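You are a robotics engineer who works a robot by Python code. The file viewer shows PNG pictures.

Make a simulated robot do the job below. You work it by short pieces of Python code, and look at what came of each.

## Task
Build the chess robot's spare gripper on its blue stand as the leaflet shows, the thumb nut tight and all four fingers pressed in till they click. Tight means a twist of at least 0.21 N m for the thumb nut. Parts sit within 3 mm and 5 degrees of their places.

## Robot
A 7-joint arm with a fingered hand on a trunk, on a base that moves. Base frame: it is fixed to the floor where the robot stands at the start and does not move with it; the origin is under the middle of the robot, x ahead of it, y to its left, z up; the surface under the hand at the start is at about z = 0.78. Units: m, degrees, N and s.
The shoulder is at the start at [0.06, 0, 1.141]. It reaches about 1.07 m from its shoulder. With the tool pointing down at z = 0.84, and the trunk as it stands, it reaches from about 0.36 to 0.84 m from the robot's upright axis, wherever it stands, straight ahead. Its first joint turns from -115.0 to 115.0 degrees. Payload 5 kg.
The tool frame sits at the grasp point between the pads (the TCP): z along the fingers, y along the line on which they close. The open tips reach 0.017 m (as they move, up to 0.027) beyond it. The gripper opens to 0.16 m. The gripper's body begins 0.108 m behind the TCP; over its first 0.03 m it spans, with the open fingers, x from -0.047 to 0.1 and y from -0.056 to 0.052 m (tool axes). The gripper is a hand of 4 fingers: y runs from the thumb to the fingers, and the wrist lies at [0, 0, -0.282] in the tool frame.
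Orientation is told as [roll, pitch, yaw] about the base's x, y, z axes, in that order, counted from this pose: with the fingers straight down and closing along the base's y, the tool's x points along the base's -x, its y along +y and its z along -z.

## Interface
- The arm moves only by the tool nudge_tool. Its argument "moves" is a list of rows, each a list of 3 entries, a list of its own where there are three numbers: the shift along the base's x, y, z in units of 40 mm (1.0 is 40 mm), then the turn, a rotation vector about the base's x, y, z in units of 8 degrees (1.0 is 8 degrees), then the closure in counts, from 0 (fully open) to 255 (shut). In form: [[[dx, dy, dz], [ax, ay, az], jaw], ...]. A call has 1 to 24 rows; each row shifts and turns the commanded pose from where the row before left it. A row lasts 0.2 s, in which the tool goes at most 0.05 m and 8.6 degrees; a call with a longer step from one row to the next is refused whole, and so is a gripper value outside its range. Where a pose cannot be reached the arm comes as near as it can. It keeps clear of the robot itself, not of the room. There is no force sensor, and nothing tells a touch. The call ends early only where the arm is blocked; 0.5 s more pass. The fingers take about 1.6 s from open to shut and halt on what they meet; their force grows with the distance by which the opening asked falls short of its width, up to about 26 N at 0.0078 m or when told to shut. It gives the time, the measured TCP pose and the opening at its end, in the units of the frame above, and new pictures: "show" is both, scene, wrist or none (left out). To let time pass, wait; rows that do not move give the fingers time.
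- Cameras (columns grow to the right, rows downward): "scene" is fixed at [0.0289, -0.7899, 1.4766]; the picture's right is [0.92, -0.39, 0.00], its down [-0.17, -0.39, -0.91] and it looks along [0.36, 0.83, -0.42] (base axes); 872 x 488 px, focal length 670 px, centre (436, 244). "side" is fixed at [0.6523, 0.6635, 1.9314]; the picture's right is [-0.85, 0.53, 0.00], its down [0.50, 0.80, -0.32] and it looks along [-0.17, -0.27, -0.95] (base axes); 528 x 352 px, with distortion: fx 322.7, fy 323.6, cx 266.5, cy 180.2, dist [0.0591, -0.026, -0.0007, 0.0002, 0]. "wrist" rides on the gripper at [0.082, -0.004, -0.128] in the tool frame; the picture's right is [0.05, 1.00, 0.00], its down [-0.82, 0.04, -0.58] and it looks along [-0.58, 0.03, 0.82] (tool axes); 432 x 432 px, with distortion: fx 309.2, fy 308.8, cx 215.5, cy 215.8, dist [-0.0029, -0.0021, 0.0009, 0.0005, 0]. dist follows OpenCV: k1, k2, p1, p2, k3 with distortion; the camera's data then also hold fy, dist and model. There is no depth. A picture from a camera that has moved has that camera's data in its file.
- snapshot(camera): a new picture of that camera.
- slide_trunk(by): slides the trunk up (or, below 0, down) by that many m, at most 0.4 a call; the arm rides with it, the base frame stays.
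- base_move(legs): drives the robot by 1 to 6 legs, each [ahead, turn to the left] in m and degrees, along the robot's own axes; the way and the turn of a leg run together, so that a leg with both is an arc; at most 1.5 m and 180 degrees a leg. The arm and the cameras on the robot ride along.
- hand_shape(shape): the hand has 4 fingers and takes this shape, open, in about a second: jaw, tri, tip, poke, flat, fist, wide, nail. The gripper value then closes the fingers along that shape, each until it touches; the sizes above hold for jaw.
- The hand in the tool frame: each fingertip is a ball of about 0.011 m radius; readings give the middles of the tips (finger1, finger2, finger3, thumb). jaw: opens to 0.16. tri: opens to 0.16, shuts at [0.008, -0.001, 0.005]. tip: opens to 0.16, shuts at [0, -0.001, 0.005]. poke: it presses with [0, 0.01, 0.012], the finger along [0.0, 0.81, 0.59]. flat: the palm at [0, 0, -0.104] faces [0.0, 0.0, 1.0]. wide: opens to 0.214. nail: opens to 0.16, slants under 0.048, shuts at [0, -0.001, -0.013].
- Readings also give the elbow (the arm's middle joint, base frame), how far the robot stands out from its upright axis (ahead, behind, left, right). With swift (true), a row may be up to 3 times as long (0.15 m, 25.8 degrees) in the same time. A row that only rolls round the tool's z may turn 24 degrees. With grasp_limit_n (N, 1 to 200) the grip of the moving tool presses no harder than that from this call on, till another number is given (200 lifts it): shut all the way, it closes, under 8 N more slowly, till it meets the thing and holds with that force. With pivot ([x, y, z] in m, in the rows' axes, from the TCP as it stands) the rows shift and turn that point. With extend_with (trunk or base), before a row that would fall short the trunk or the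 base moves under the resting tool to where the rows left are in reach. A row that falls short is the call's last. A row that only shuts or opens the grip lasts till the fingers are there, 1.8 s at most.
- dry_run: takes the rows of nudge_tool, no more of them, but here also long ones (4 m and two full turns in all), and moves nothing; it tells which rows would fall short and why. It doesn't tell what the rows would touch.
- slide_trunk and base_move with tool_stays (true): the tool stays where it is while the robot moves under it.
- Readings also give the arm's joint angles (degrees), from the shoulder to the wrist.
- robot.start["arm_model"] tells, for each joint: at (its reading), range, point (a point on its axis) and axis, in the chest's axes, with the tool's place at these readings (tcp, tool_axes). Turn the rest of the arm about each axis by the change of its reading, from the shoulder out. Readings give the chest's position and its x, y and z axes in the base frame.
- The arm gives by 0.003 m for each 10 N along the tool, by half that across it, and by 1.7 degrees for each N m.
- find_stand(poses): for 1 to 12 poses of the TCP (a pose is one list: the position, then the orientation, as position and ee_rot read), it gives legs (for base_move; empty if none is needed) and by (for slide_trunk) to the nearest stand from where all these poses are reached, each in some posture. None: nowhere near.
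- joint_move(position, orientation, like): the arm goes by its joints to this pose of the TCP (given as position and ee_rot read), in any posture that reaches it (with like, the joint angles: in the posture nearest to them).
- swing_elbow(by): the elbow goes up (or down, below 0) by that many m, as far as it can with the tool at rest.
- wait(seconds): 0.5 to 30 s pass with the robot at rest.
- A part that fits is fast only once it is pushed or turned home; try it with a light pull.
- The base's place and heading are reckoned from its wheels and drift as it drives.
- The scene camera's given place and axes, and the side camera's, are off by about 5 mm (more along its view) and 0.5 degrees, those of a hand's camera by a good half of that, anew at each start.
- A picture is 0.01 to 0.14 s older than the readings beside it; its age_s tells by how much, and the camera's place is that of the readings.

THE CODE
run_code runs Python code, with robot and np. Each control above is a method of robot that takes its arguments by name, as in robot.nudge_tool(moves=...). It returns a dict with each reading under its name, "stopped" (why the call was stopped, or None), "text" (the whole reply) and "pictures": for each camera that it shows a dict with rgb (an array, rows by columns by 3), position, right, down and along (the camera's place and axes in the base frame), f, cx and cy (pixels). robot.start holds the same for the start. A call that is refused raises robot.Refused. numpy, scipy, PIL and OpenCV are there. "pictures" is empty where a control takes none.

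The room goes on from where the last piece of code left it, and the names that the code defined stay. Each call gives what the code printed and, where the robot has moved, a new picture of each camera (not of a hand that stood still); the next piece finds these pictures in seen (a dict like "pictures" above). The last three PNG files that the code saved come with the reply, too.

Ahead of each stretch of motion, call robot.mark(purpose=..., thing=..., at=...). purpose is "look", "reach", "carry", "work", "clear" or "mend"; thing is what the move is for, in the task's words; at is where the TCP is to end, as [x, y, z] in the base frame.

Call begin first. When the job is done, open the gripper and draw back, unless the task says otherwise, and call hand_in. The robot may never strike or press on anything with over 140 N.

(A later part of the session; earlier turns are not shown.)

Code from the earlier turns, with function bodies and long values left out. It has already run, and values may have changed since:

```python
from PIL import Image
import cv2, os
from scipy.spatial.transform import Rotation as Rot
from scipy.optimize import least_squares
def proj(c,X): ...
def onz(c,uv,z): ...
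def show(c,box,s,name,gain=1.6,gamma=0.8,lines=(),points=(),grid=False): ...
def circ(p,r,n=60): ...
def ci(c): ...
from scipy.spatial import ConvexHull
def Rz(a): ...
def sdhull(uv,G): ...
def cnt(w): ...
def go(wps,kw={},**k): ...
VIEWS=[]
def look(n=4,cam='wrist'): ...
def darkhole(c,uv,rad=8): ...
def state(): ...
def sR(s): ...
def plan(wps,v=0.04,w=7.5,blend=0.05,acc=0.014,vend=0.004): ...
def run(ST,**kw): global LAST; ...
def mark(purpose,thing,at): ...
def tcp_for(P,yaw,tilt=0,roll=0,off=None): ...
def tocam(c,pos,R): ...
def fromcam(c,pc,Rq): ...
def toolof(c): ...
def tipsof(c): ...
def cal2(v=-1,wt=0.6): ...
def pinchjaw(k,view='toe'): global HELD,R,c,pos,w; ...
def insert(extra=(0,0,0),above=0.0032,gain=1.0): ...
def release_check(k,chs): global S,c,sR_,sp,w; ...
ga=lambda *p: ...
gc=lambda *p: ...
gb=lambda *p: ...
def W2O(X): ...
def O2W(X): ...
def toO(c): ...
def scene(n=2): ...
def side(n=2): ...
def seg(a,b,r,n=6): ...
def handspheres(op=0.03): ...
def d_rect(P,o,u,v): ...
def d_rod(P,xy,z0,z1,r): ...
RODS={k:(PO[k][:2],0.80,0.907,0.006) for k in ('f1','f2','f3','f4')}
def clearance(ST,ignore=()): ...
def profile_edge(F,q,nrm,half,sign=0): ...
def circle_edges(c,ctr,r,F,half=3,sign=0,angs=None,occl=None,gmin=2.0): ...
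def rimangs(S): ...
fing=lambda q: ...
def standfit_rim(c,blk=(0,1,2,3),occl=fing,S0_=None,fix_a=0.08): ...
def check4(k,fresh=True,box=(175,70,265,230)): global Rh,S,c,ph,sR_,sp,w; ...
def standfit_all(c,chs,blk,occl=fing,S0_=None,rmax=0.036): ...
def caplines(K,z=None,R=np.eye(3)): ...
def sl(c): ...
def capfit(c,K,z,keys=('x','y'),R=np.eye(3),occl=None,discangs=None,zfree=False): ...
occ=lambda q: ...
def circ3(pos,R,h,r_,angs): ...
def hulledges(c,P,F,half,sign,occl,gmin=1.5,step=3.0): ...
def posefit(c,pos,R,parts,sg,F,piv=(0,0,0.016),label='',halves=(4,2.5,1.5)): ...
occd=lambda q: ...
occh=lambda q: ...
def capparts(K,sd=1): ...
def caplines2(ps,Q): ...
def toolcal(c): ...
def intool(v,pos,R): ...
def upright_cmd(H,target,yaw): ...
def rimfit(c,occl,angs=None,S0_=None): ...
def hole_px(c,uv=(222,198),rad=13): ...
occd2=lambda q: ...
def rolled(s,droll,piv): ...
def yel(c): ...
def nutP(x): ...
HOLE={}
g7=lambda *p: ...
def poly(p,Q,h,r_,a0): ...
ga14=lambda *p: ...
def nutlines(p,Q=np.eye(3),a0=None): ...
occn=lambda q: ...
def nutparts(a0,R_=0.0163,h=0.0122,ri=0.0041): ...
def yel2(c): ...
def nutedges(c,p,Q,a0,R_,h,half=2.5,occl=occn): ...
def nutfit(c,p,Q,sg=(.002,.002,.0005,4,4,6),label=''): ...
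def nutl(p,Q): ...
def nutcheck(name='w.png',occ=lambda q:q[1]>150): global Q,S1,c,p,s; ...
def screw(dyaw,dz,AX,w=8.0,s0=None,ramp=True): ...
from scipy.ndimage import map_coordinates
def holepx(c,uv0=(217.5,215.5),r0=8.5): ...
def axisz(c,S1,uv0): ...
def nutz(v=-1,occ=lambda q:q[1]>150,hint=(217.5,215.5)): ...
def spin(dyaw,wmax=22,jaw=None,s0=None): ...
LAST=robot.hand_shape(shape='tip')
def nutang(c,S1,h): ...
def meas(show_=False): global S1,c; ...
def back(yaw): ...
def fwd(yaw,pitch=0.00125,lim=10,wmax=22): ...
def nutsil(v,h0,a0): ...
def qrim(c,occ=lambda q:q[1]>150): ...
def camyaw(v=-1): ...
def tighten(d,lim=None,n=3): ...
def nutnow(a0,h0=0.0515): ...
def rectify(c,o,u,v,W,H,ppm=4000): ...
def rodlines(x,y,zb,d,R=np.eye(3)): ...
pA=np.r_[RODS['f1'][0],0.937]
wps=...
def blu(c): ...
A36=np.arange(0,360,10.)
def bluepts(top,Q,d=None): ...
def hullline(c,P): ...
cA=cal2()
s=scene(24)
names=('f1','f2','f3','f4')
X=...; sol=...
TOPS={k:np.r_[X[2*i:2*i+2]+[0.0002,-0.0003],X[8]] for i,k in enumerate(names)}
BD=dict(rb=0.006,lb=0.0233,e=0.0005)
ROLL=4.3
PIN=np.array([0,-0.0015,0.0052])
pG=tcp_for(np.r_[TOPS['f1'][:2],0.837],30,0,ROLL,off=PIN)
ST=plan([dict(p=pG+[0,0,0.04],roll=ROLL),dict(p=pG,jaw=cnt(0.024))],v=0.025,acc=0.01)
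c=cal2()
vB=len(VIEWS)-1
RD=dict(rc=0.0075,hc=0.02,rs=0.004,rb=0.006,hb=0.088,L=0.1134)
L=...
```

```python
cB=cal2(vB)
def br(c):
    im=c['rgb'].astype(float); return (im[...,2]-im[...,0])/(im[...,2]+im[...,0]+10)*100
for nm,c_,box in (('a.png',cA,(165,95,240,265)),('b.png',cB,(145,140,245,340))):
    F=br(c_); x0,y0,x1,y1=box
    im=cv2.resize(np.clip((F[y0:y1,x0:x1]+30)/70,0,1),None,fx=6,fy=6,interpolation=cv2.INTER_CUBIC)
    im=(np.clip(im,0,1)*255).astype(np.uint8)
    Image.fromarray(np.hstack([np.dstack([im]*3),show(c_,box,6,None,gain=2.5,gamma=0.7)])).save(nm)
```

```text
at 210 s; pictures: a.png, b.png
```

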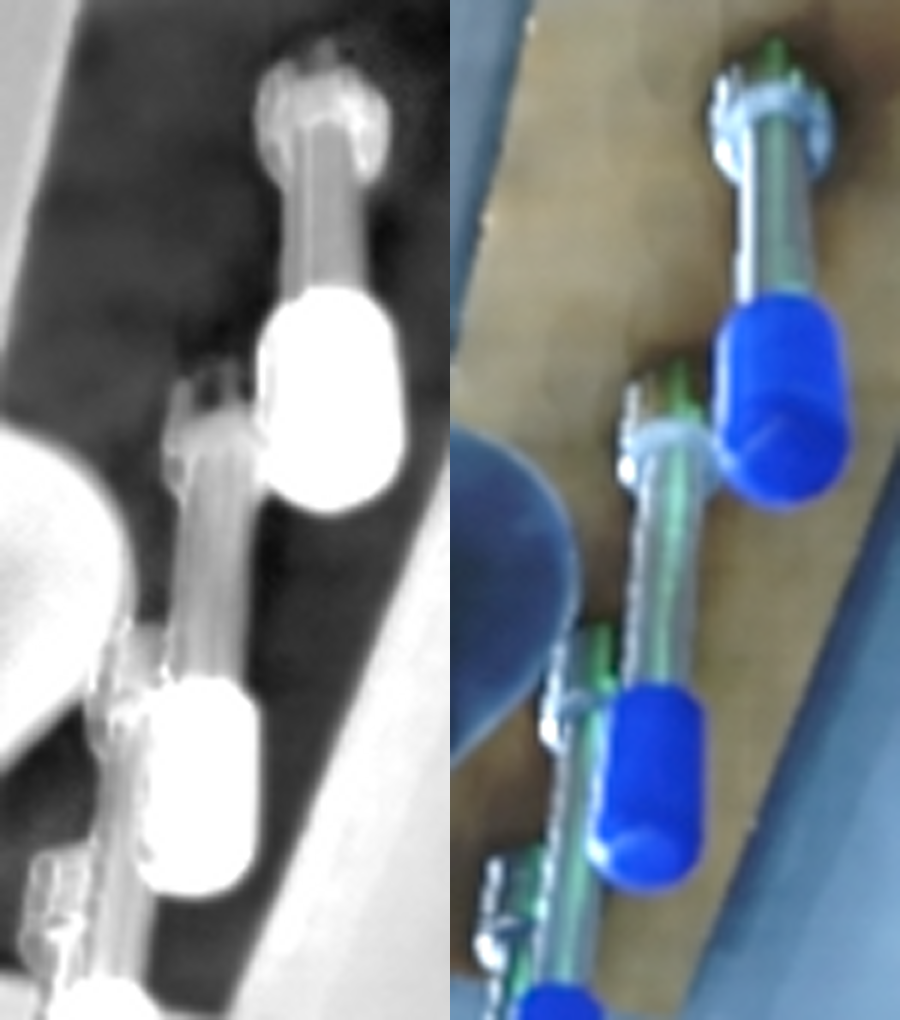

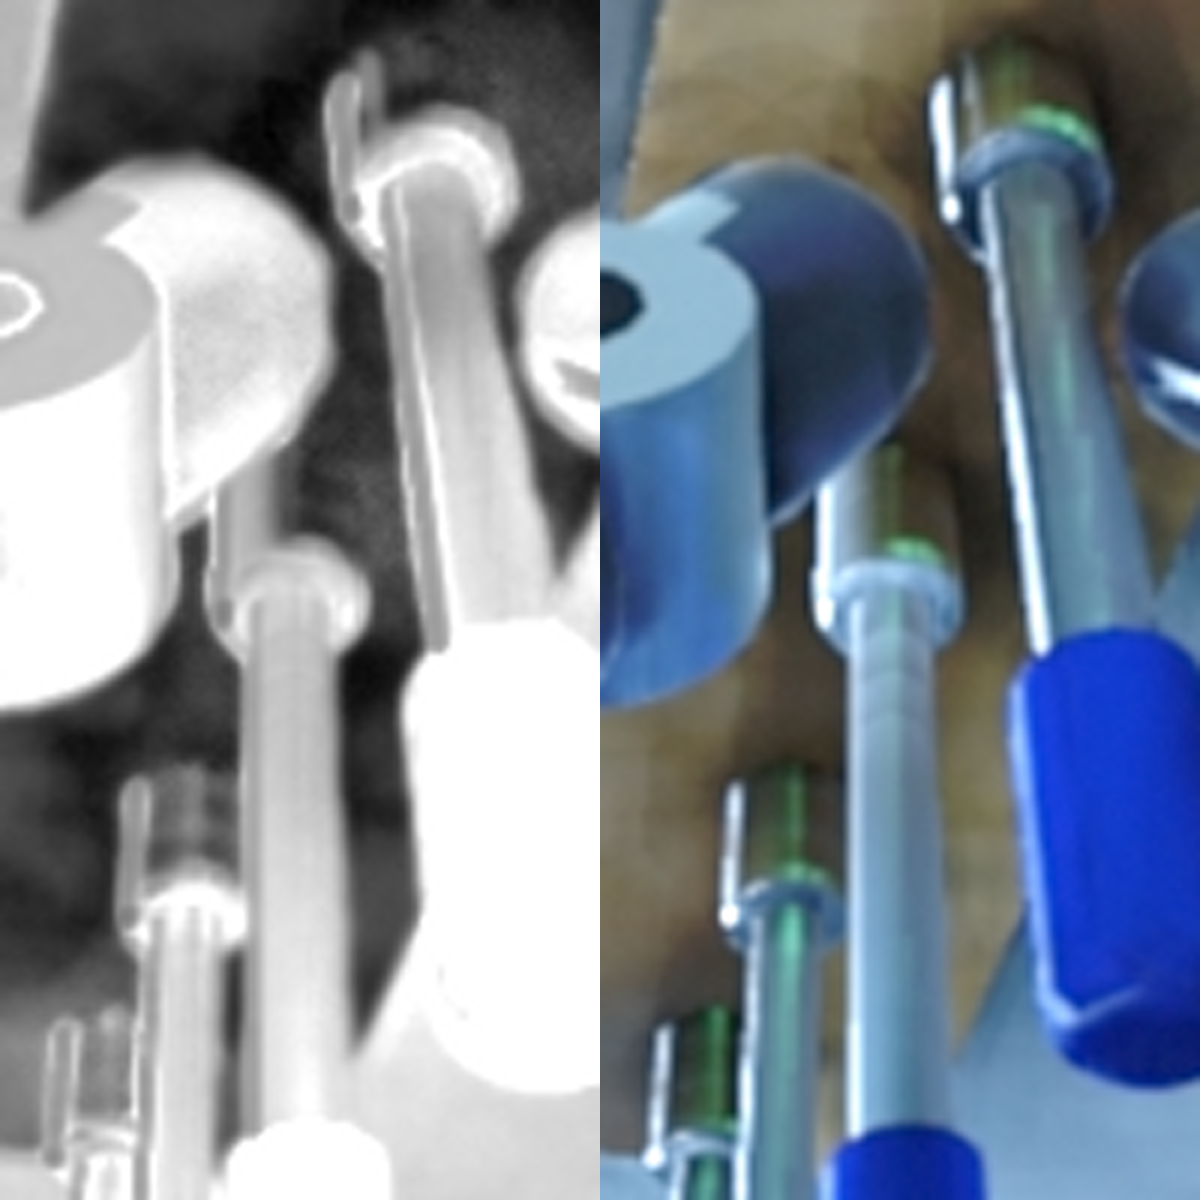

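```python
def zp(origin,scale,px,off=0): return np.array(origin)+(np.array(px,float)-[off,0]+0.5)/scale-0.5
CM={'B':{0:[(1020,130),(957,185),(1100,180),(980,147),(1070,143)],1:[(890,562),(828,605),(955,600),(850,572),(930,572)],2:[(790,880),(738,915),(840,910)],3:[(712,1128)]},
    'A':{0:[(772,85),(728,125),(820,125)],1:[(680,420),(640,450)]}}
CM['B']={k:zp((145,140),6,v,600) for k,v in CM['B'].items()}; CM['A']={k:zp((165,95),6,v,450) for k,v in CM['A'].items()}
def shifted(c,d,rv=None):
    c=dict(c); c['position']=np.array(c['position'])+d
    if rv is not None:
        Rm=Rot.from_rotvec(rv).as_matrix()
        for k in ('right','down','along'): c[k]=Rm@np.array(c[k])
    return c
def occB(q): return q[1]>402
Y0=np.r_[TOPS['f1'][:2],np.radians(15.8),0.04966,0.9125,0.006,0.0245,0.002,0.82,0.006,np.zeros(15)]
Y=Y0.copy()
def unpack(Y):
    d=dict(rb=Y[5],lb=Y[6],e=Y[7]); tops=[np.r_[Y[:2]+i*Y[3]*np.array([np.cos(Y[2]),np.sin(Y[2])]),Y[4]] for i in range(4)]
    return d,tops,{'A':shifted(cA,Y[10:13],Y[19:22]),'B':shifted(cB,Y[13:16],Y[22:25]),'S':shifted(s,Y[16:19])}
for half in (3,2,1.5):
    d,tops,C=unpack(Y)
    UU={(k,i):hulledges(C[k],bluepts(tops[i],np.eye(3),d),blu(C[k]),half,-1,occB if k=='B' else None,gmin=3,step=1.0) for k in C for i in range(4) if not(k=='B' and i>1) and not (k=='S' and i==1)}
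    def res(Y):
        d,tops,C=unpack(Y); r=[]
        for (k,i),U in UU.items(): r.append(sdhull(proj(C[k],bluepts(tops[i],np.eye(3),d)),U)/(1.2 if k!='S' else 2.0))
        for k in CM:
            for i,U in CM[k].items(): r.append(sdhull(proj(C[k],circ(np.r_[tops[i][:2],Y[8]],Y[9])),U)/0.4)
        r+=[Y[10:16]/0.0007,Y[16:19]/0.002,Y[19:25]/np.radians(0.2),[(Y[3]-0.04967)/0.0001]]
        return np.concatenate(r)
    sol=least_squares(res,Y,x_scale=0.001,loss='soft_l1'); Y=sol.x
cov=np.linalg.inv(sol.jac.T@sol.jac)
print(Y[:10].round(5),(Y[10:19]*1000).round(2),np.degrees(Y[19:]).round(2)); print((np.sqrt(np.diag(cov))[:10]*1000).round(2))
d,tops,C=unpack(Y)
pt,Rt=toolof(C['B']); print('rod top in tool',(Rt.T@(tops[0]-pt)*1000).round(2),'at pinch',(Rt.T@(np.r_[tops[0][:2],0.837]-pt)*1000).round(2))
L=[]
for i in range(3): L+=[hullline(C['B'],bluepts(tops[i],np.eye(3),d)),circ(np.r_[tops[i][:2],Y[8]],Y[9]),(circ(np.r_[tops[i][:2],0.80],0.0078),(255,0,0))]
show(C['B'],(145,140,265,400),5,'w.png',lines=L,gain=2.3)
```

```text
[0.5565 0.0863 0.279  0.0497 0.9136 0.006  0.025  0.0037 0.8232 0.0064] [-0.2  -0.74 -0.2   0.06  0.66  0.06  1.28  0.23  1.34] [ 0.15 -0.18  0.12  0.31 -0.29 -0.31]
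[0.57 0.87 3.55 0.1  0.81 0.04 0.32 0.55 1.17 0.15]
rod top in tool [  4.08   6.49 -69.5 ] at pinch [5.  0.8 6.9]
at 210 s; pictures: w.png
```

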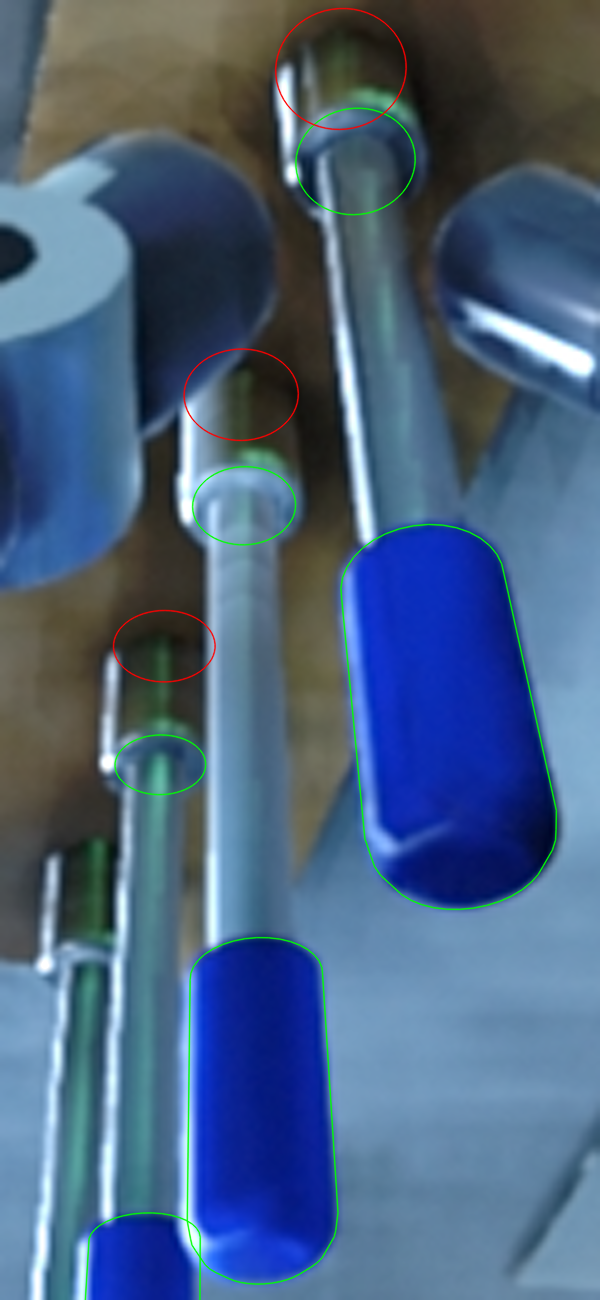

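```python
BD=dict(rb=Y[5],lb=Y[6],e=Y[7]); LCB=Y[4]-Y[8]; RCT=Y[9]; ZCT=Y[8]
TOPS={k:tops[i].copy() for i,k in enumerate(names)}
ROD0=tocam(C['B'],np.r_[tops[0][:2],ZCT],np.eye(3))   # collar top centre, in the camera frame
pc,Qc=fromcam(cB,*ROD0); ht,Qt=intool(vB,pc,Qc)
ax=Qt[:,2]; print('collar top in tool',(ht*1000).round(2),'axis',ax.round(4))
t=(0.0037-ht[2])/ax[2]; print('at pinch level',((ht+t*ax)*1000).round(2),'above collar top',t)
print(LAST['fingertips'],TOPS)
show(cB,(180,160,260,220),10,'w.png',gain=2.3,points=[tipsof(VIEWS[vB])[1],tipsof(VIEWS[vB])[3],pc+Qc[:,2]*t])
```

```text
collar top in tool [ 2.48 -2.36 20.14] axis [-0.011   0.0768 -0.997 ]
at pinch level [ 2.29 -1.09  3.7 ] above collar top 0.016488984317134556
[[0.0291, 0.121, -0.0117], [0.0004, 0.016, 0.0044], [-0.0297, 0.1198, -0.0108], [-0.0001, -0.0217, 0.003]] {'f1': array([0.5565, 0.0863, 0.9136]), 'f2': array([0.6043, 0.1   , 0.9136]), 'f3': array([0.652 , 0.1137, 0.9136]), 'f4': array([0.6998, 0.1274, 0.9136])}
at 210 s; pictures: w.png
```

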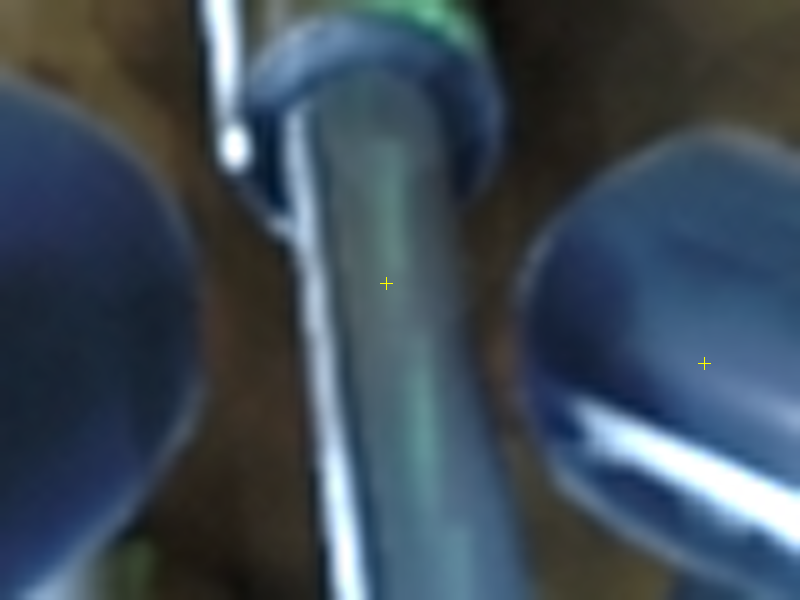

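```python
s0=state(); d_=sR(s0)@np.array([0.0019,0.0005,0]); d_[2]=0
mark('reach','first finger in the rack',s0[:3]+d_)
s1=s0.copy(); s1[:3]+=d_; s2=s1.copy(); s2[5]=255
run([s1,s1,s2],grasp_limit_n=10)
look(8); c=cal2(); vC=len(VIEWS)-1
def rodl(pc,Q):
    return [hullline(c,bluepts(pc+Q[:,2]*LCB,Q)),circ3(pc,Q,0,RCT,np.arange(0,361,10)),(circ3(pc,Q,-0.0185,0.0075,np.arange(0,361,10)),(255,0,0))]
pc,Qc=fromcam(c,*ROD0); pc=pc+sR(s0)@np.array([-0.0019,-0.0005,0])
show(c,(160,135,280,335),5,'w.png',lines=rodl(pc,Qc),gain=2.3)
show(c,(170,125,270,225),9,'w0.png',gain=2.2)
```

```text
t 211.8 pos [0.556, 0.0868, 0.8429] rot [4.3, -0.1, 29.7] err mm [2.2 0.2 0.6] deg [ 0.05 -0.09 -0.3 ] w 0.004 stopped None
   tips [0.0006, 0.0127, 0.0058] [-0.0005, -0.0129, 0.0035] joints [32.0, 32.4, -4.1, 117.8, -0.7, 38.8, -158.5] chest [0.0693, 0.2205, 1.1401]
at 212 s; pictures: scene, wrist, side, w.png, w0.png
```

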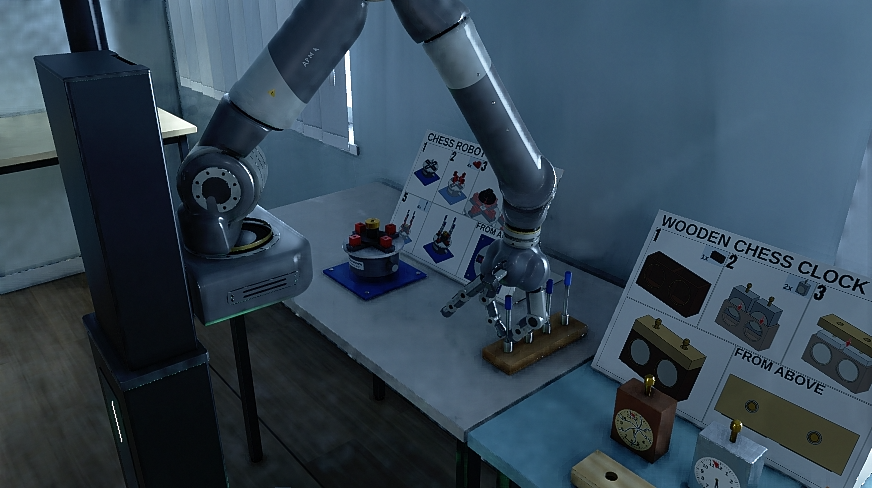

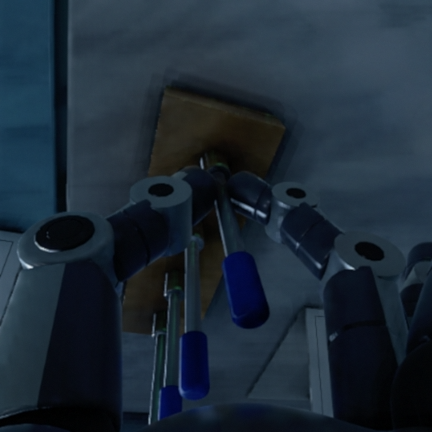

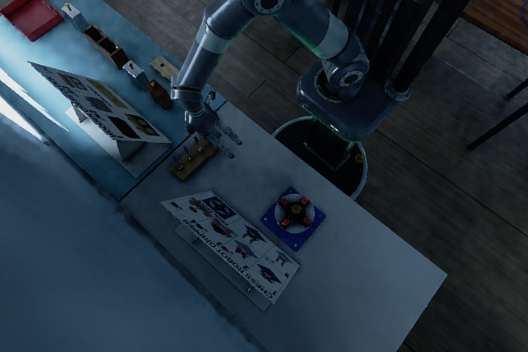

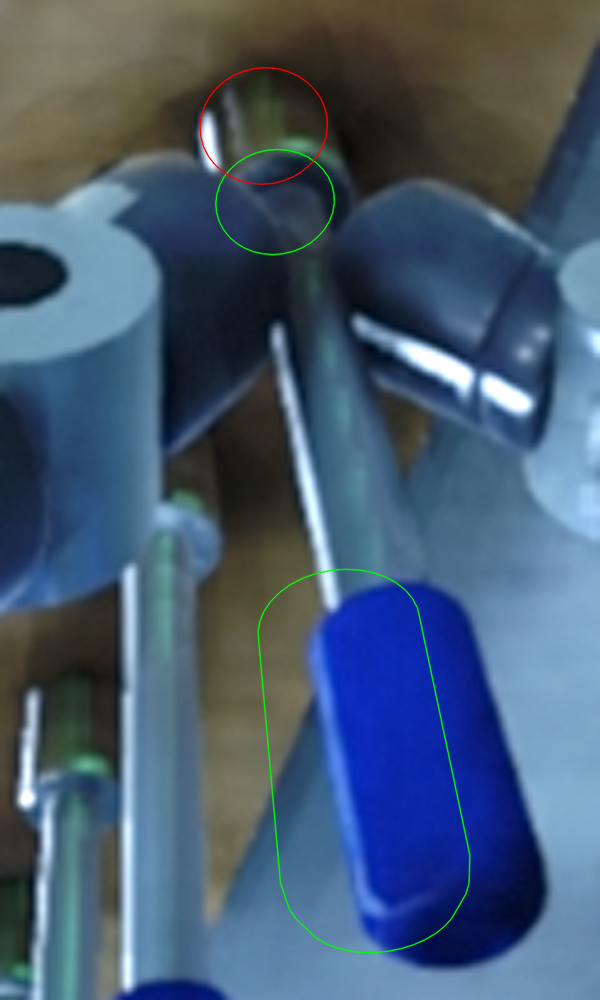

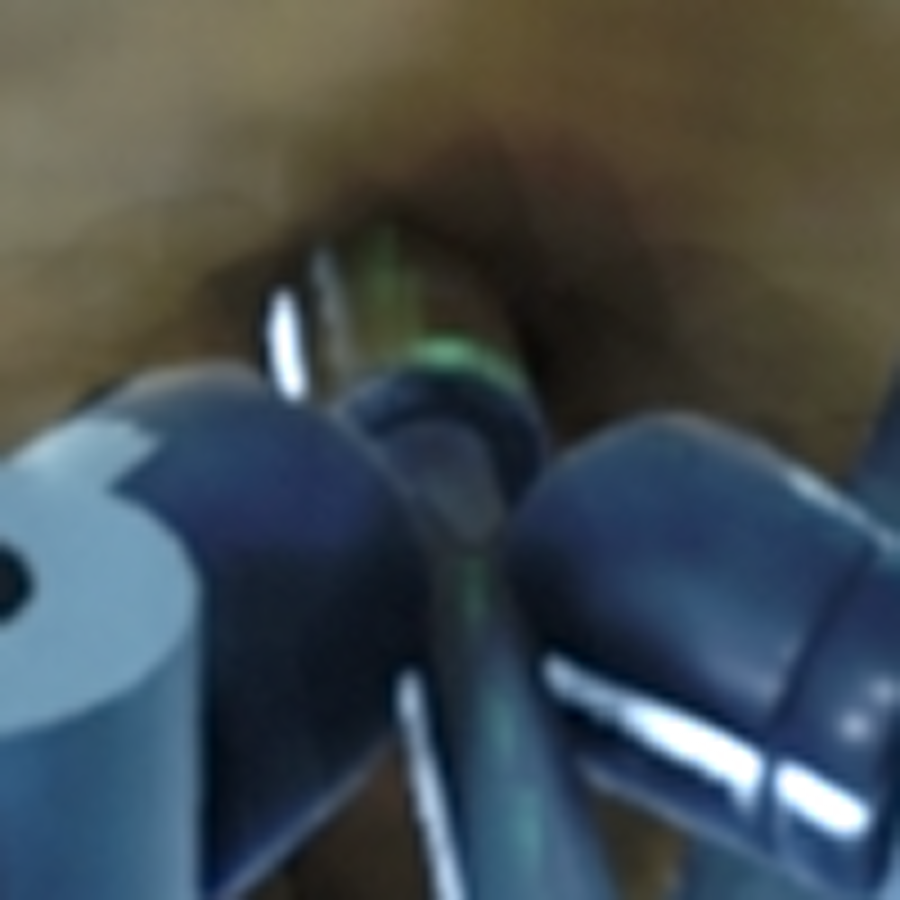

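```python
s0=state(); d_=sR(s0)@np.array([0,-0.0008,0]); d_[2]=0
del RODS['f1']
mark('carry','first finger out of the rack',s0[:3]+d_+[0,0,0.035])
go([dict(dp=d_+[0,0,0.003],blend=0.002),dict(dp=[0,0,0.032])],v=0.009,acc=0.003,vend=0.002)
look(8); c=cal2(); vD=len(VIEWS)-1
show(c,(160,115,290,345),5,'w.png',gain=2.3)
show(c,(170,125,270,225),9,'w0.png',gain=2.2)
s=scene(24); show(s,(485,270,545,365),11,'s0.png',gain=1.8)
```

```text
6 rows
t 213.3 pos [0.5574, 0.0851, 0.8791] rot [4.3, -0.1, 29.7] err mm [ 3.2 -0.8  1.8] deg [ 0.05 -0.09 -0.3 ] w 0.004 stopped None
   tips [0.0006, 0.0127, 0.0058] [-0.0005, -0.0129, 0.0035] joints [31.8, 28.2, -4.5, 117.8, -3.1, 43.7, -159.0] chest [0.0691, 0.2205, 1.1401]
at 213 s; pictures: scene, wrist, side, w.png, w0.png, s0.png
```

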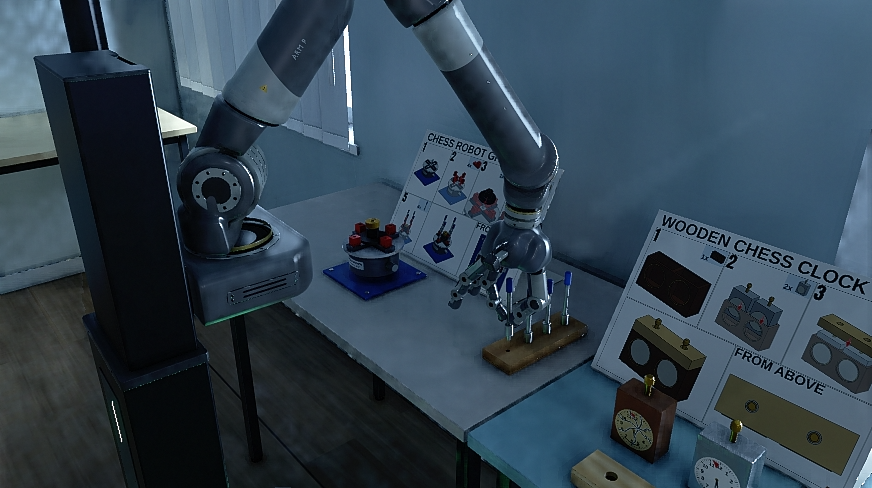

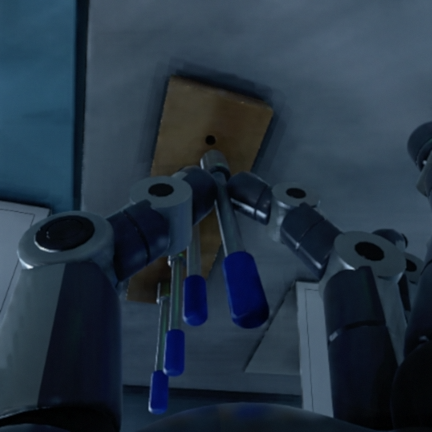

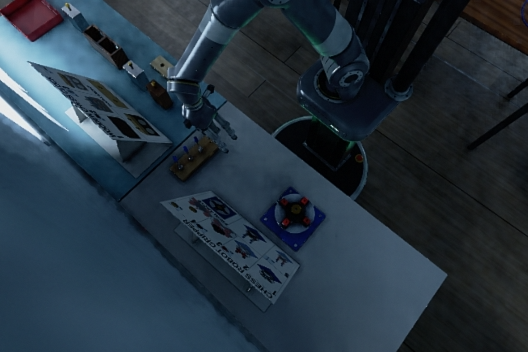

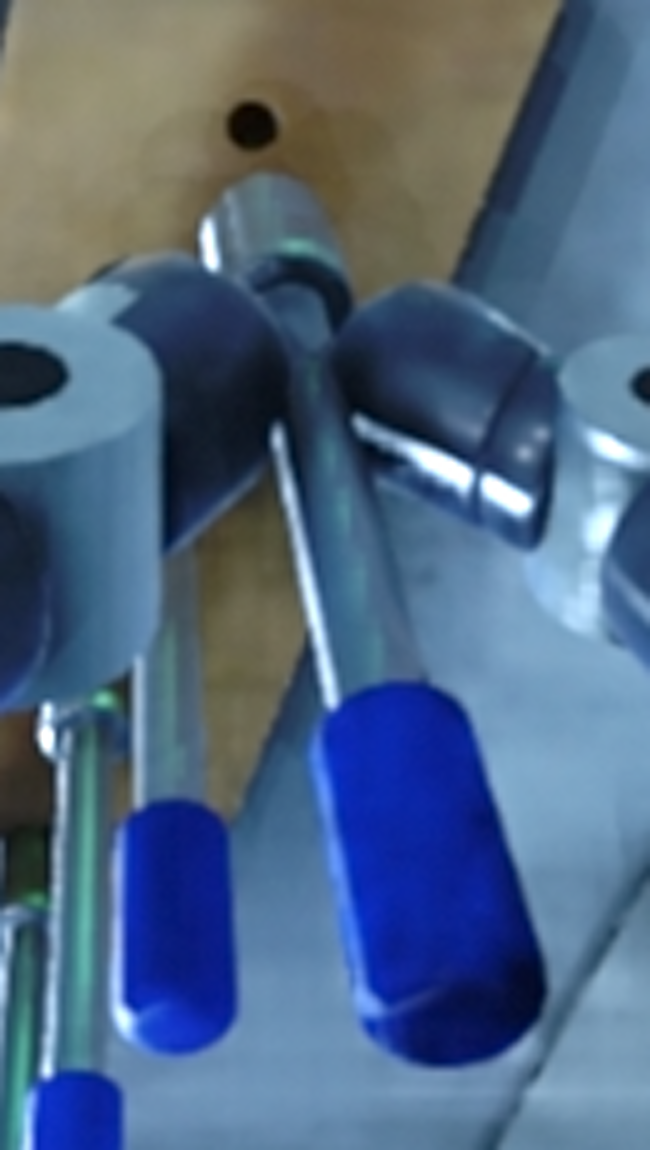

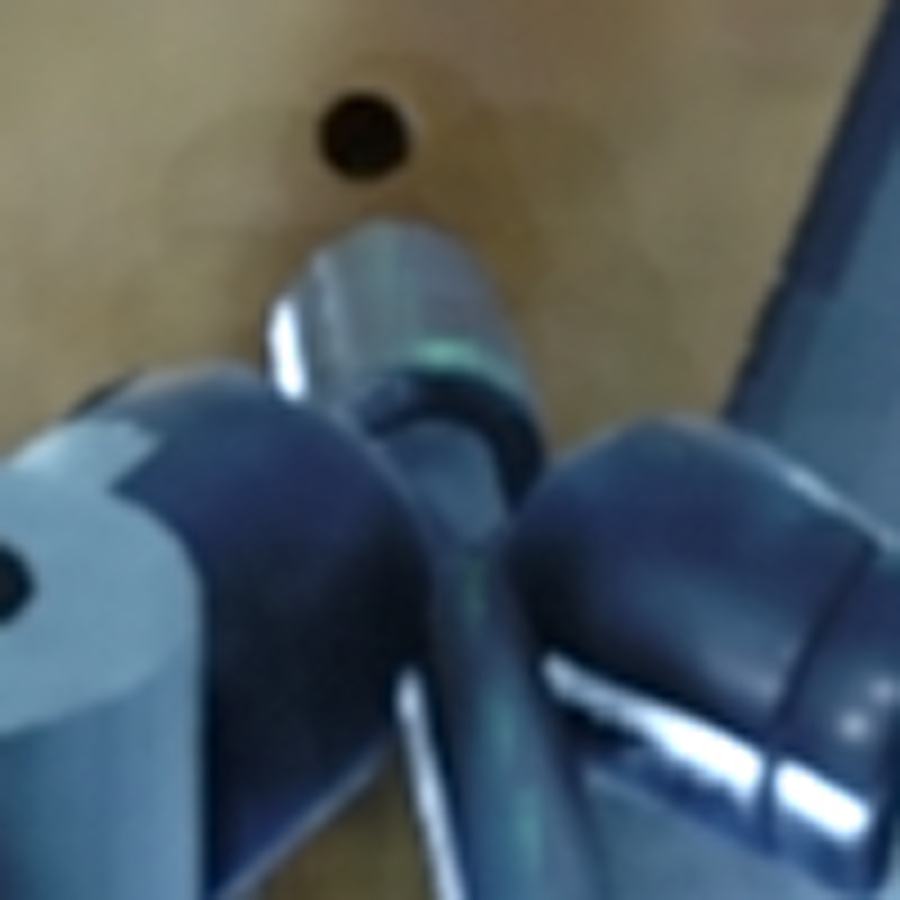

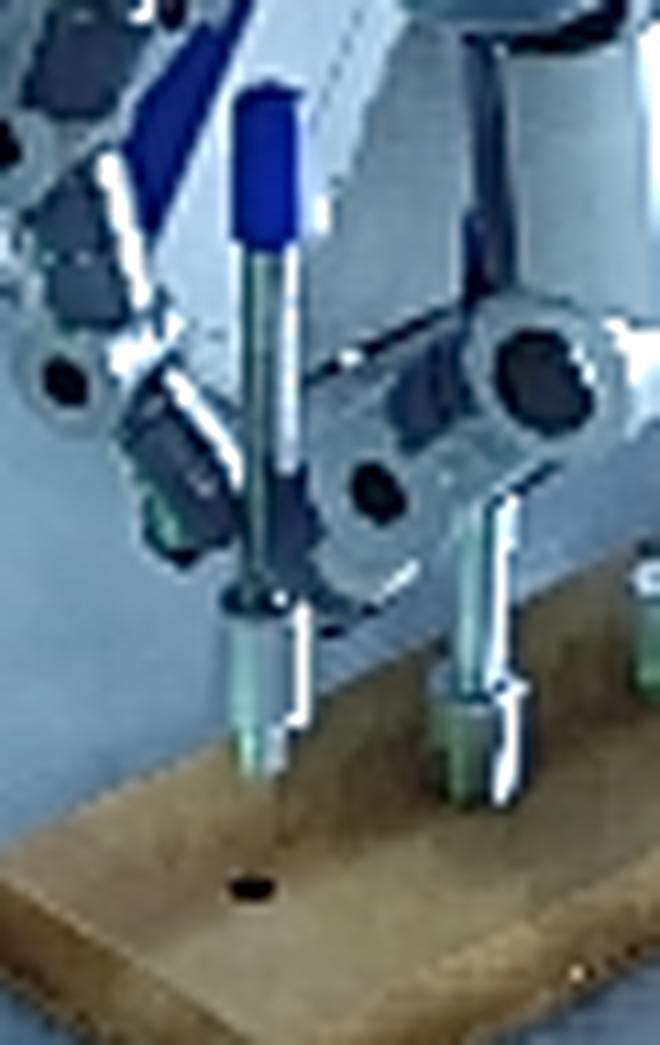

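```python
CD=dict(rc=0.0076,hc=0.02,e=0.0012)
def collarpts(pc,Q,d=None):
    d=d or CD; e=d['e']
    return np.vstack([circ3(pc,Q,h,r_,A36) for h,r_ in ((0,d['rc']-e),(-e,d['rc']),(-d['hc']+e,d['rc']),(-d['hc'],d['rc']-e))])
def colorgrad_edges(c,P,half,occl,gmin=2.0,step=1.0):
    """outline points by the colour gradient's size (the collar mirrors its surroundings)"""
    im=c['rgb'].astype(float); im=cv2.GaussianBlur(np.log(im+8)*40,(0,0),0.6)
    uv=proj(c,P); h=ConvexHull(uv); V=uv[h.vertices]; V=np.vstack([V,V[:1]]); s_=np.r_[0,np.cumsum(np.linalg.norm(np.diff(V,axis=0),axis=1))]
    ip=lambda t:np.array([np.interp(t%s_[-1],s_,V[:,0]),np.interp(t%s_[-1],s_,V[:,1])]); ctr=V.mean(0); out=[]
    ss=np.arange(-half,half+.01,0.25)
    for t in np.arange(0,s_[-1],step):
        q=ip(t); d=ip(t+1)-ip(t-1); d/=np.linalg.norm(d); n=np.array([-d[1],d[0]]); n*=np.sign(n@(q-ctr))
        if occl and occl(q): continue
        prof=np.stack([np.mean([map_coordinates(im[...,k],(q+d*o+ss[:,None]*n).T[::-1],order=3,prefilter=False) for o in (-1,0,1)],0) for k in range(3)],1)
        g=np.linalg.norm(np.gradient(prof,axis=0),axis=1)*4; i=np.argmax(g)
        if 0<i<len(g)-1 and g[i]>gmin:
            den=g[i-1]-2*g[i]+g[i+1]; out.append(q+(ss[i]+0.125*(g[i-1]-g[i+1])/den)*n)
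    return np.array(out).reshape(-1,2)
cD=cal2(vD); ax_=Rz(cD['cmd']['yaw'])
pc0,Q0=fromcam(cD,*ROD0); pc0=pc0+sR(state())@np.array([-0.0019,0.0004,0]); Q0=Rot.from_rotvec(ax_@np.radians([-2.3,0,0])).as_matrix()@Q0
FT=zp((170,125),9,[(425,375),(540,450),(490,392),(375,388),(522,418)])
def model(x): return pc0+ax_@x[:3],Rot.from_rotvec(ax_@np.r_[x[3:5],0]).as_matrix()@Q0,dict(rc=x[5],hc=x[6],e=0.0012)
x=np.r_[np.zeros(5),0.0076,0.02]
for half in (5,3,2,1.5):
    p_,Q_,d=model(x)
    U=hulledges(cD,bluepts(p_+Q_[:,2]*LCB,Q_),blu(cD),half,-1,None,gmin=3,step=1.0)
    V=colorgrad_edges(cD,collarpts(p_,Q_,d),min(half,2.5),lambda q:q[1]>172 or (q[0]<210 and q[1]>167))
    def res(x):
        p_,Q_,d=model(x)
        return np.r_[sdhull(proj(cD,bluepts(p_+Q_[:,2]*LCB,Q_)),U)/1.0,sdhull(proj(cD,collarpts(p_,Q_,d)),V)/0.8,sdhull(proj(cD,circ3(p_,Q_,0,RCT,A36)),FT)/0.4]
    sol=least_squares(res,x,x_scale=[.001]*3+[.01]*2+[.001]*2,loss='soft_l1'); x=sol.x
p_,Q_,d=model(x); print((x*1000).round(2),d,'axis deg',np.degrees(ax_.T@Q_[:,2])[:2].round(2))
c=cD
u,r_=darkhole(cD,(210,139.5),8); print('hole px',u,r_)
bot=p_-Q_[:,2]*d['hc']; print('collar bottom',bot.round(4))
for z in (bot[2]-0.035,): print('hole',np.reshape(onz(cD,u[None],z),-1).round(4),'diff',((bot-np.reshape(onz(cD,u[None],z),-1))@ax_*1000).round(2))
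show(cD,(180,130,290,335),6,'w.png',gain=2.3,lines=[hullline(cD,bluepts(p_+Q_[:,2]*LCB,Q_)),hullline(cD,collarpts(p_,Q_,d)),circ3(p_,Q_,0,RCT,np.arange(0,361,10))])
show(s,(485,270,545,365),11,'s0.png',gain=1.8,lines=[hullline(s,bluepts(p_+Q_[:,2]*LCB,Q_)),hullline(s,collarpts(p_,Q_,d)),circ3(p_,Q_,-0.032,0.003,np.arange(0,361,10))])
```

```text
[ 0.17  0.05  1.73  0.22 -6.32  7.52 20.17] {'rc': np.float64(0.0075192370257885464), 'hc': np.float64(0.020172586212825302), 'e': 0.0012} axis deg [0.04 2.42]
hole px [209.9713 139.9119] 5.019629706898914
collar bottom [0.5551 0.085  0.8392]
hole [0.556  0.0862 0.8042] diff [-1.33 -0.58 35.  ]
at 213 s; pictures: w.png, s0.png
```

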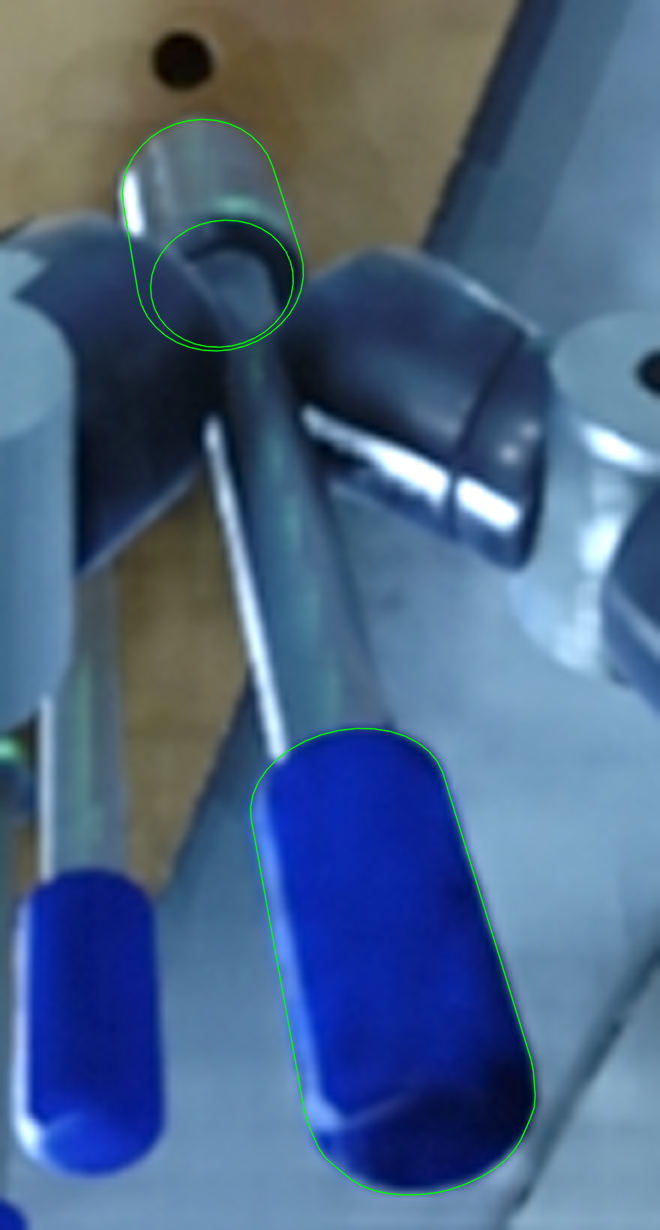

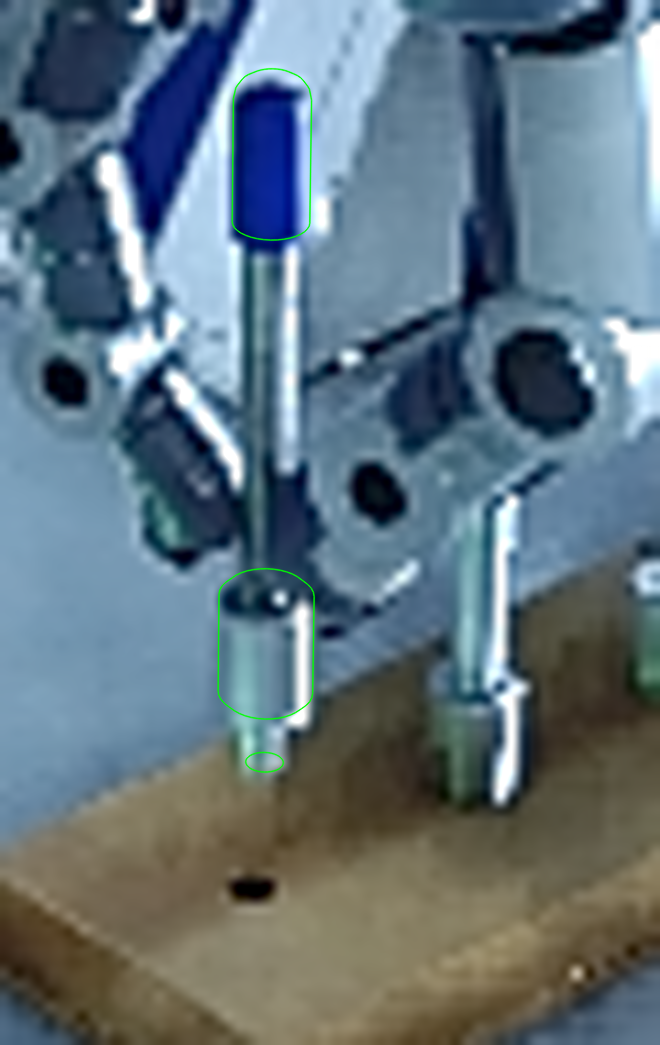

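```python
CD=dict(rc=0.0075,hc=0.0202,e=0.0012)
HR=tocam(cD,p_,Q_)
def camfromrods(v,keys,rot=True):
    c0=cal2(v); x=np.zeros(6)
    for half in (4,2,1.5):
        cc_=shifted(c0,x[:3],x[3:])
        UU=[hulledges(cc_,bluepts(TOPS[k],np.eye(3)),blu(c0),half,-1,lambda q:q[1]>402 and q[0]>168,gmin=3,step=1.0) for k in keys]
        def res(x):
            cc_=shifted(c0,x[:3],x[3:])
            return np.concatenate([sdhull(proj(cc_,bluepts(TOPS[k],np.eye(3))),U) for k,U in zip(keys,UU)]+[x[:3]/0.002,(x[3:]-Y[22:25])/np.radians(0.1)])
        sol=least_squares(res,x,x_scale=0.001,loss='soft_l1',f_scale=0.5); x=sol.x
    print(v,'cam shift',(x[:3]*1000).round(2),np.degrees(x[3:]).round(2))
    return shifted(c0,x[:3],x[3:])
hole=np.r_[TOPS['f1'][:2],ZCT-0.0202]
for v,keys in ((vC,('f2',)),(vD,('f2','f3','f4'))):
    cc_=camfromrods(v,keys); p1,Q1=fromcam(cc_,*HR); b=p1-Q1[:,2]*CD['hc']
    print('  collar bottom - hole',((b-hole)@ax_*1000).round(2),'axis',np.degrees(ax_.T@Q1[:,2])[:2].round(2))
print('hole ray',((np.reshape(onz(cc_,u[None],hole[2]),-1)-hole)@ax_*1000).round(2))
print(intool(vD,p_,Q_))
```

```text
71 cam shift [-1.28 -0.22  0.56] [ 0.34 -0.29 -0.31]
  collar bottom - hole [-1.28  0.43  2.15] axis [-0.38  2.35]
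72 cam shift [-0.41 -1.85  1.49] [0.31 0.14 0.13]
  collar bottom - hole [-3.09 -0.68 37.8 ] axis [0.   2.08]
hole ray [-0.6   0.34  0.  ]
(array([ 0.0004, -0.0018,  0.0184]), array([[-0.8708, -0.4917, -0.0045],
       [-0.4888,  0.8646,  0.1166],
       [-0.0534,  0.1037, -0.9932]]))
at 213 s; pictures: none, as the robot has not moved
```

```python
def rays(c,U):
    o=np.array(c['position']); return o,np.atleast_2d(onz(c,U,o[2]-0.1))-o
def pts_plane(c,mask,z):
    j,i=np.nonzero(mask); U=np.c_[i,j].astype(float); return np.atleast_2d(onz(c,U,z)),U
def pts_rod(c,top,grow=3):
    uv=proj(c,bluepts(top,np.eye(3))); m=np.zeros(c['rgb'].shape[:2],np.uint8)
    cv2.fillConvexPoly(m,cv2.convexHull(np.round(uv).astype(np.int32)),1); m=cv2.dilate(m,np.ones((2*grow+1,)*2,np.uint8)); m[398:]=0
    j,i=np.nonzero(m); U=np.c_[i,j].astype(float); o,D=rays(c,U)
    n=top[:2]-o[:2]; t=(n@n)/(D[:,:2]@n); return o+t[:,None]*D,U
def samp(F,U): return map_coordinates(F,[U[:,1],U[:,0]],order=1,mode='nearest')
def gs(F,sg=0.9): return cv2.GaussianBlur(F.astype(np.float32),(0,0),sg)
CBt=C['B']
wood=lambda c:gs(br(c))
m=np.zeros((432,432),bool); m[72:140,145:295]=True; m[140:165,145:185]=True; m[140:165,245:285]=True; m[285:340,112:145]=True
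G=np.hypot(*np.gradient(wood(cB))); m&=cv2.dilate((G>3).astype(np.uint8),np.ones((3,3),np.uint8))>0
P1,U1=pts_plane(CBt,m,0.803); P2,U2=pts_rod(CBt,TOPS['f2'])
f1_,f2_=samp(wood(cB),U1),samp(gs(blu(cB)),U2)
def alignto(v,keys2=True):
    c1=cal2(v); F1,F2=wood(c1),gs(blu(c1))
    c0=shifted(c1,np.zeros(3),Y[22:25])
    def res(x):
        cc_=shifted(c0,x[:3]); a,b=samp(F1,proj(cc_,P1)),samp(F2,proj(cc_,P2))
        return np.r_[(a*x[3]+x[4]-f1_)/4,(b*x[5]+x[6]-f2_)/6]
    x0=np.r_[np.array(CBt['position'])+c1['cmd']['p']-cB['cmd']['p']-c1['position'],1,0,1,0]
    sol=least_squares(res,x0,x_scale=[.001]*3+[.1,3,.1,3],loss='soft_l1',diff_step=None)
    cc_=shifted(c0,sol.x[:3]); print(v,'moved',((np.array(cc_['position'])-CBt['position'])@ax_*1000).round(2),'cmd',((c1['cmd']['p']-cB['cmd']['p'])@ax_*1000).round(2),sol.x[3:].round(2),np.std(sol.fun).round(2))
    return cc_
cC=alignto(vC); cD2=alignto(vD)
for cc_ in (cC,cD2):
    p1,Q1=fromcam(cc_,*HR); b=p1-Q1[:,2]*CD['hc']; print('  collar bottom - hole',((b-hole)@ax_*1000).round(2),'axis',np.degrees(ax_.T@Q1[:,2])[:2].round(2))
print('hole ray',((np.reshape(onz(cD2,u[None],hole[2]),-1)-hole)@ax_*1000).round(2))
J=np.zeros((3,len(Y))); J[0,0]=J[1,1]=J[2,8]=1; J[0,13]=J[1,14]=J[2,15]=-1; J=ax_.T@J; print('bundle sd',np.sqrt(np.diag(J@cov@J.T))*1000)
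```

```text
71 moved [-1.96  1.12 -0.51] cmd [-1.9  0.5  0. ] [ 0.99 -0.87  1.04  1.82] 0.72
72 moved [-3.6  -0.18 34.06] cmd [-1.9 -0.3 35. ] [ 1.   -1.88  1.09 -0.28] 1.68
  collar bottom - hole [0.26 0.49 1.28] axis [-0.36  2.38]
  collar bottom - hole [-1.41 -0.58 35.85] axis [-0.35  2.3 ]
hole ray [0.54 0.13 0.  ]
bundle sd [0.2832 0.3353 1.0388]
at 213 s; pictures: none, as the robot has not moved
```

```python
def rodH(v,p_,Q_):
    """the collar's bottom centre and the rod's axes in the tool frame"""
    return intool(v,p_-Q_[:,2]*CD['hc'],Q_)
H=rodH(vD,p_,Q_)
SC=np.array([0.4446,0.4998,0.8607])   # stand centre, command frame
def holeat(k,S=None): return (SC if S is None else np.array([S['cx'],S['cy'],S['zd']]))+HOLE[k]
g_=upright_cmd(H,holeat(1)+[0,0,0.031],107); print(g_)
s0=state()
wps=[dict(p=s0[:3]+[-0.012,0.04,0.07],blend=0.06),dict(p=g_['p']+[0.025,-0.09,0.035],yaw=100,tilt=g_['tilt'],roll=g_['roll'],blend=0.05),dict(p=g_['p']+[0,0,0.012],yaw=107,blend=0.012),dict(p=g_['p'])]
ST=plan(wps,v=0.032,acc=0.007); print(len(ST)); print(ST[:,:4].round(3))
clearance(ST)
print('pin tip',np.array([s_[:3]+sR(s_)@(H[0]-H[1][:,2]*0.012) for s_ in ST])[-9:].round(3))
```

```text
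{'p': array([0.4301, 0.5466, 0.9571]), 'yaw': 107, 'tilt': np.float64(-0.25742888891213017), 'roll': np.float64(6.693601106668154)}
20
[[  0.553   0.09    0.884  30.   ]
 [  0.551   0.097   0.896  30.   ]
 [  0.548   0.107   0.914  30.025]
 [  0.543   0.126   0.934  31.677]
 [  0.535   0.153   0.948  36.171]
 [  0.527   0.183   0.955  42.174]
 [  0.519   0.214   0.959  48.636]
 [  0.511   0.244   0.963  55.098]
 [  0.503   0.275   0.967  61.56 ]
 [  0.495   0.306   0.972  68.021]
 [  0.487   0.336   0.976  74.483]
 [  0.479   0.367   0.98   80.945]
 [  0.471   0.397   0.984  87.406]
 [  0.463   0.428   0.987  93.637]
 [  0.454   0.458   0.987  98.702]
 [  0.446   0.489   0.983 102.382]
 [  0.439   0.515   0.977 104.571]
 [  0.433   0.535   0.972 106.121]
 [  0.43    0.546   0.965 106.986]
 [  0.43    0.547   0.957 107.   ]]
clearance mm (row, sphere): {'post': (52, 16, 21), 'tower1': (51, 19, 21), 'f2': (28, 2, 20)}
pin tip [[0.479 0.366 0.929]
 [0.471 0.397 0.933]
 [0.462 0.427 0.937]
 [0.454 0.458 0.937]
 [0.446 0.488 0.933]
 [0.438 0.515 0.926]
 [0.433 0.535 0.921]
 [0.43  0.546 0.914]
 [0.43  0.546 0.906]]
at 213 s; pictures: none, as the robot has not moved
```

```python
wps[1]['p']=g_['p']+[0.025,-0.09,0.04]; wps[2]['p']=g_['p']+[0,0,0.02]
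ST=plan(wps,v=0.032,acc=0.007)
mark('carry','first finger to the left jaw',g_['p'])
run(ST)
def rodfit(c,HRc,prior=(0.0015,0.0015,0.0015,1.5,1.5),label='',collar=True):
    ax=Rz(c['cmd']['yaw']); p0,Q0=fromcam(c,*HRc); x=np.zeros(5); sg=np.r_[prior[:3],np.radians(prior[3:])]
    def model(x):
        q=x*sg; Q=Rot.from_rotvec(ax@np.r_[q[3:5],0]).as_matrix()@Q0; piv=np.array([0,0,0.016])
        return p0+Q0@piv+ax@q[:3]-Q@piv,Q
    for half in (5,3,2,1.5):
        p_,Q_=model(x); uc=proj(c,p_)[0]
        U=hulledges(c,bluepts(p_+Q_[:,2]*LCB,Q_),blu(c),half,-1,lambda q:q[1]>400,gmin=3,step=1.0)
        V=colorgrad_edges(c,collarpts(p_,Q_),min(half,2.0),lambda q:q[1]>min(uc[1]-3,172) or (q[0]<210 and q[1]>166))
        def res(x):
            p_,Q_=model(x)
            return np.r_[sdhull(proj(c,bluepts(p_+Q_[:,2]*LCB,Q_)),U)/1.0,sdhull(proj(c,collarpts(p_,Q_)),V)/0.6 if len(V) and collar else [],x]
        sol=least_squares(res,x,loss='soft_l1'); x=sol.x
    p_,Q_=model(x); print(label,'rod shift mm',(x[:3]*sg[:3]*1000).round(2),'turn',np.degrees(x[3:]*sg[3:]).round(2),'axis',np.degrees(ax.T@Q_[:,2])[:2].round(2),len(U),len(V))
    return p_,Q_
def rodl(c,p_,Q_): return [hullline(c,bluepts(p_+Q_[:,2]*LCB,Q_)),hullline(c,collarpts(p_,Q_))]
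look(8); c=cal2(); vE=len(VIEWS)-1
p_,Q_=rodfit(c,HR)
S1=rimfit(c,lambda q:q[1]>150)
show(c,(110,10,330,345),3.5,'w.png',gain=2.0,lines=rodl(c,p_,Q_)+[circ([S1['cx'],S1['cy'],S1['zd']],0.068),circ(holeat(1,S1),0.003)])
show(c,(170,115,270,215),9,'w0.png',gain=2.2,lines=[circ(holeat(1,S1),0.003)])
```

```text
t 217.9 pos [0.4324, 0.5467, 0.9582] rot [6.8, -0.5, 106.5] err mm [2.3 0.1 1.1] deg [ 0.2   0.17 -0.5 ] w 0.004 stopped None
   tips [0.0006, 0.0127, 0.0058] [-0.0005, -0.0129, 0.0035] joints [-6.4, 20.6, 25.6, 117.2, -22.2, 58.4, -162.0] chest [0.0692, 0.2208, 1.1402]
 rod shift mm [ 0.71  0.3  -0.97] turn [0.15 0.69] axis [ 0.58 -0.12] 200 50
rim [0.4439 0.4995 0.8602] 103 [0.18 0.64] +- [0.05 0.09 0.16]
at 218 s; pictures: scene, wrist, side, w.png, w0.png
```

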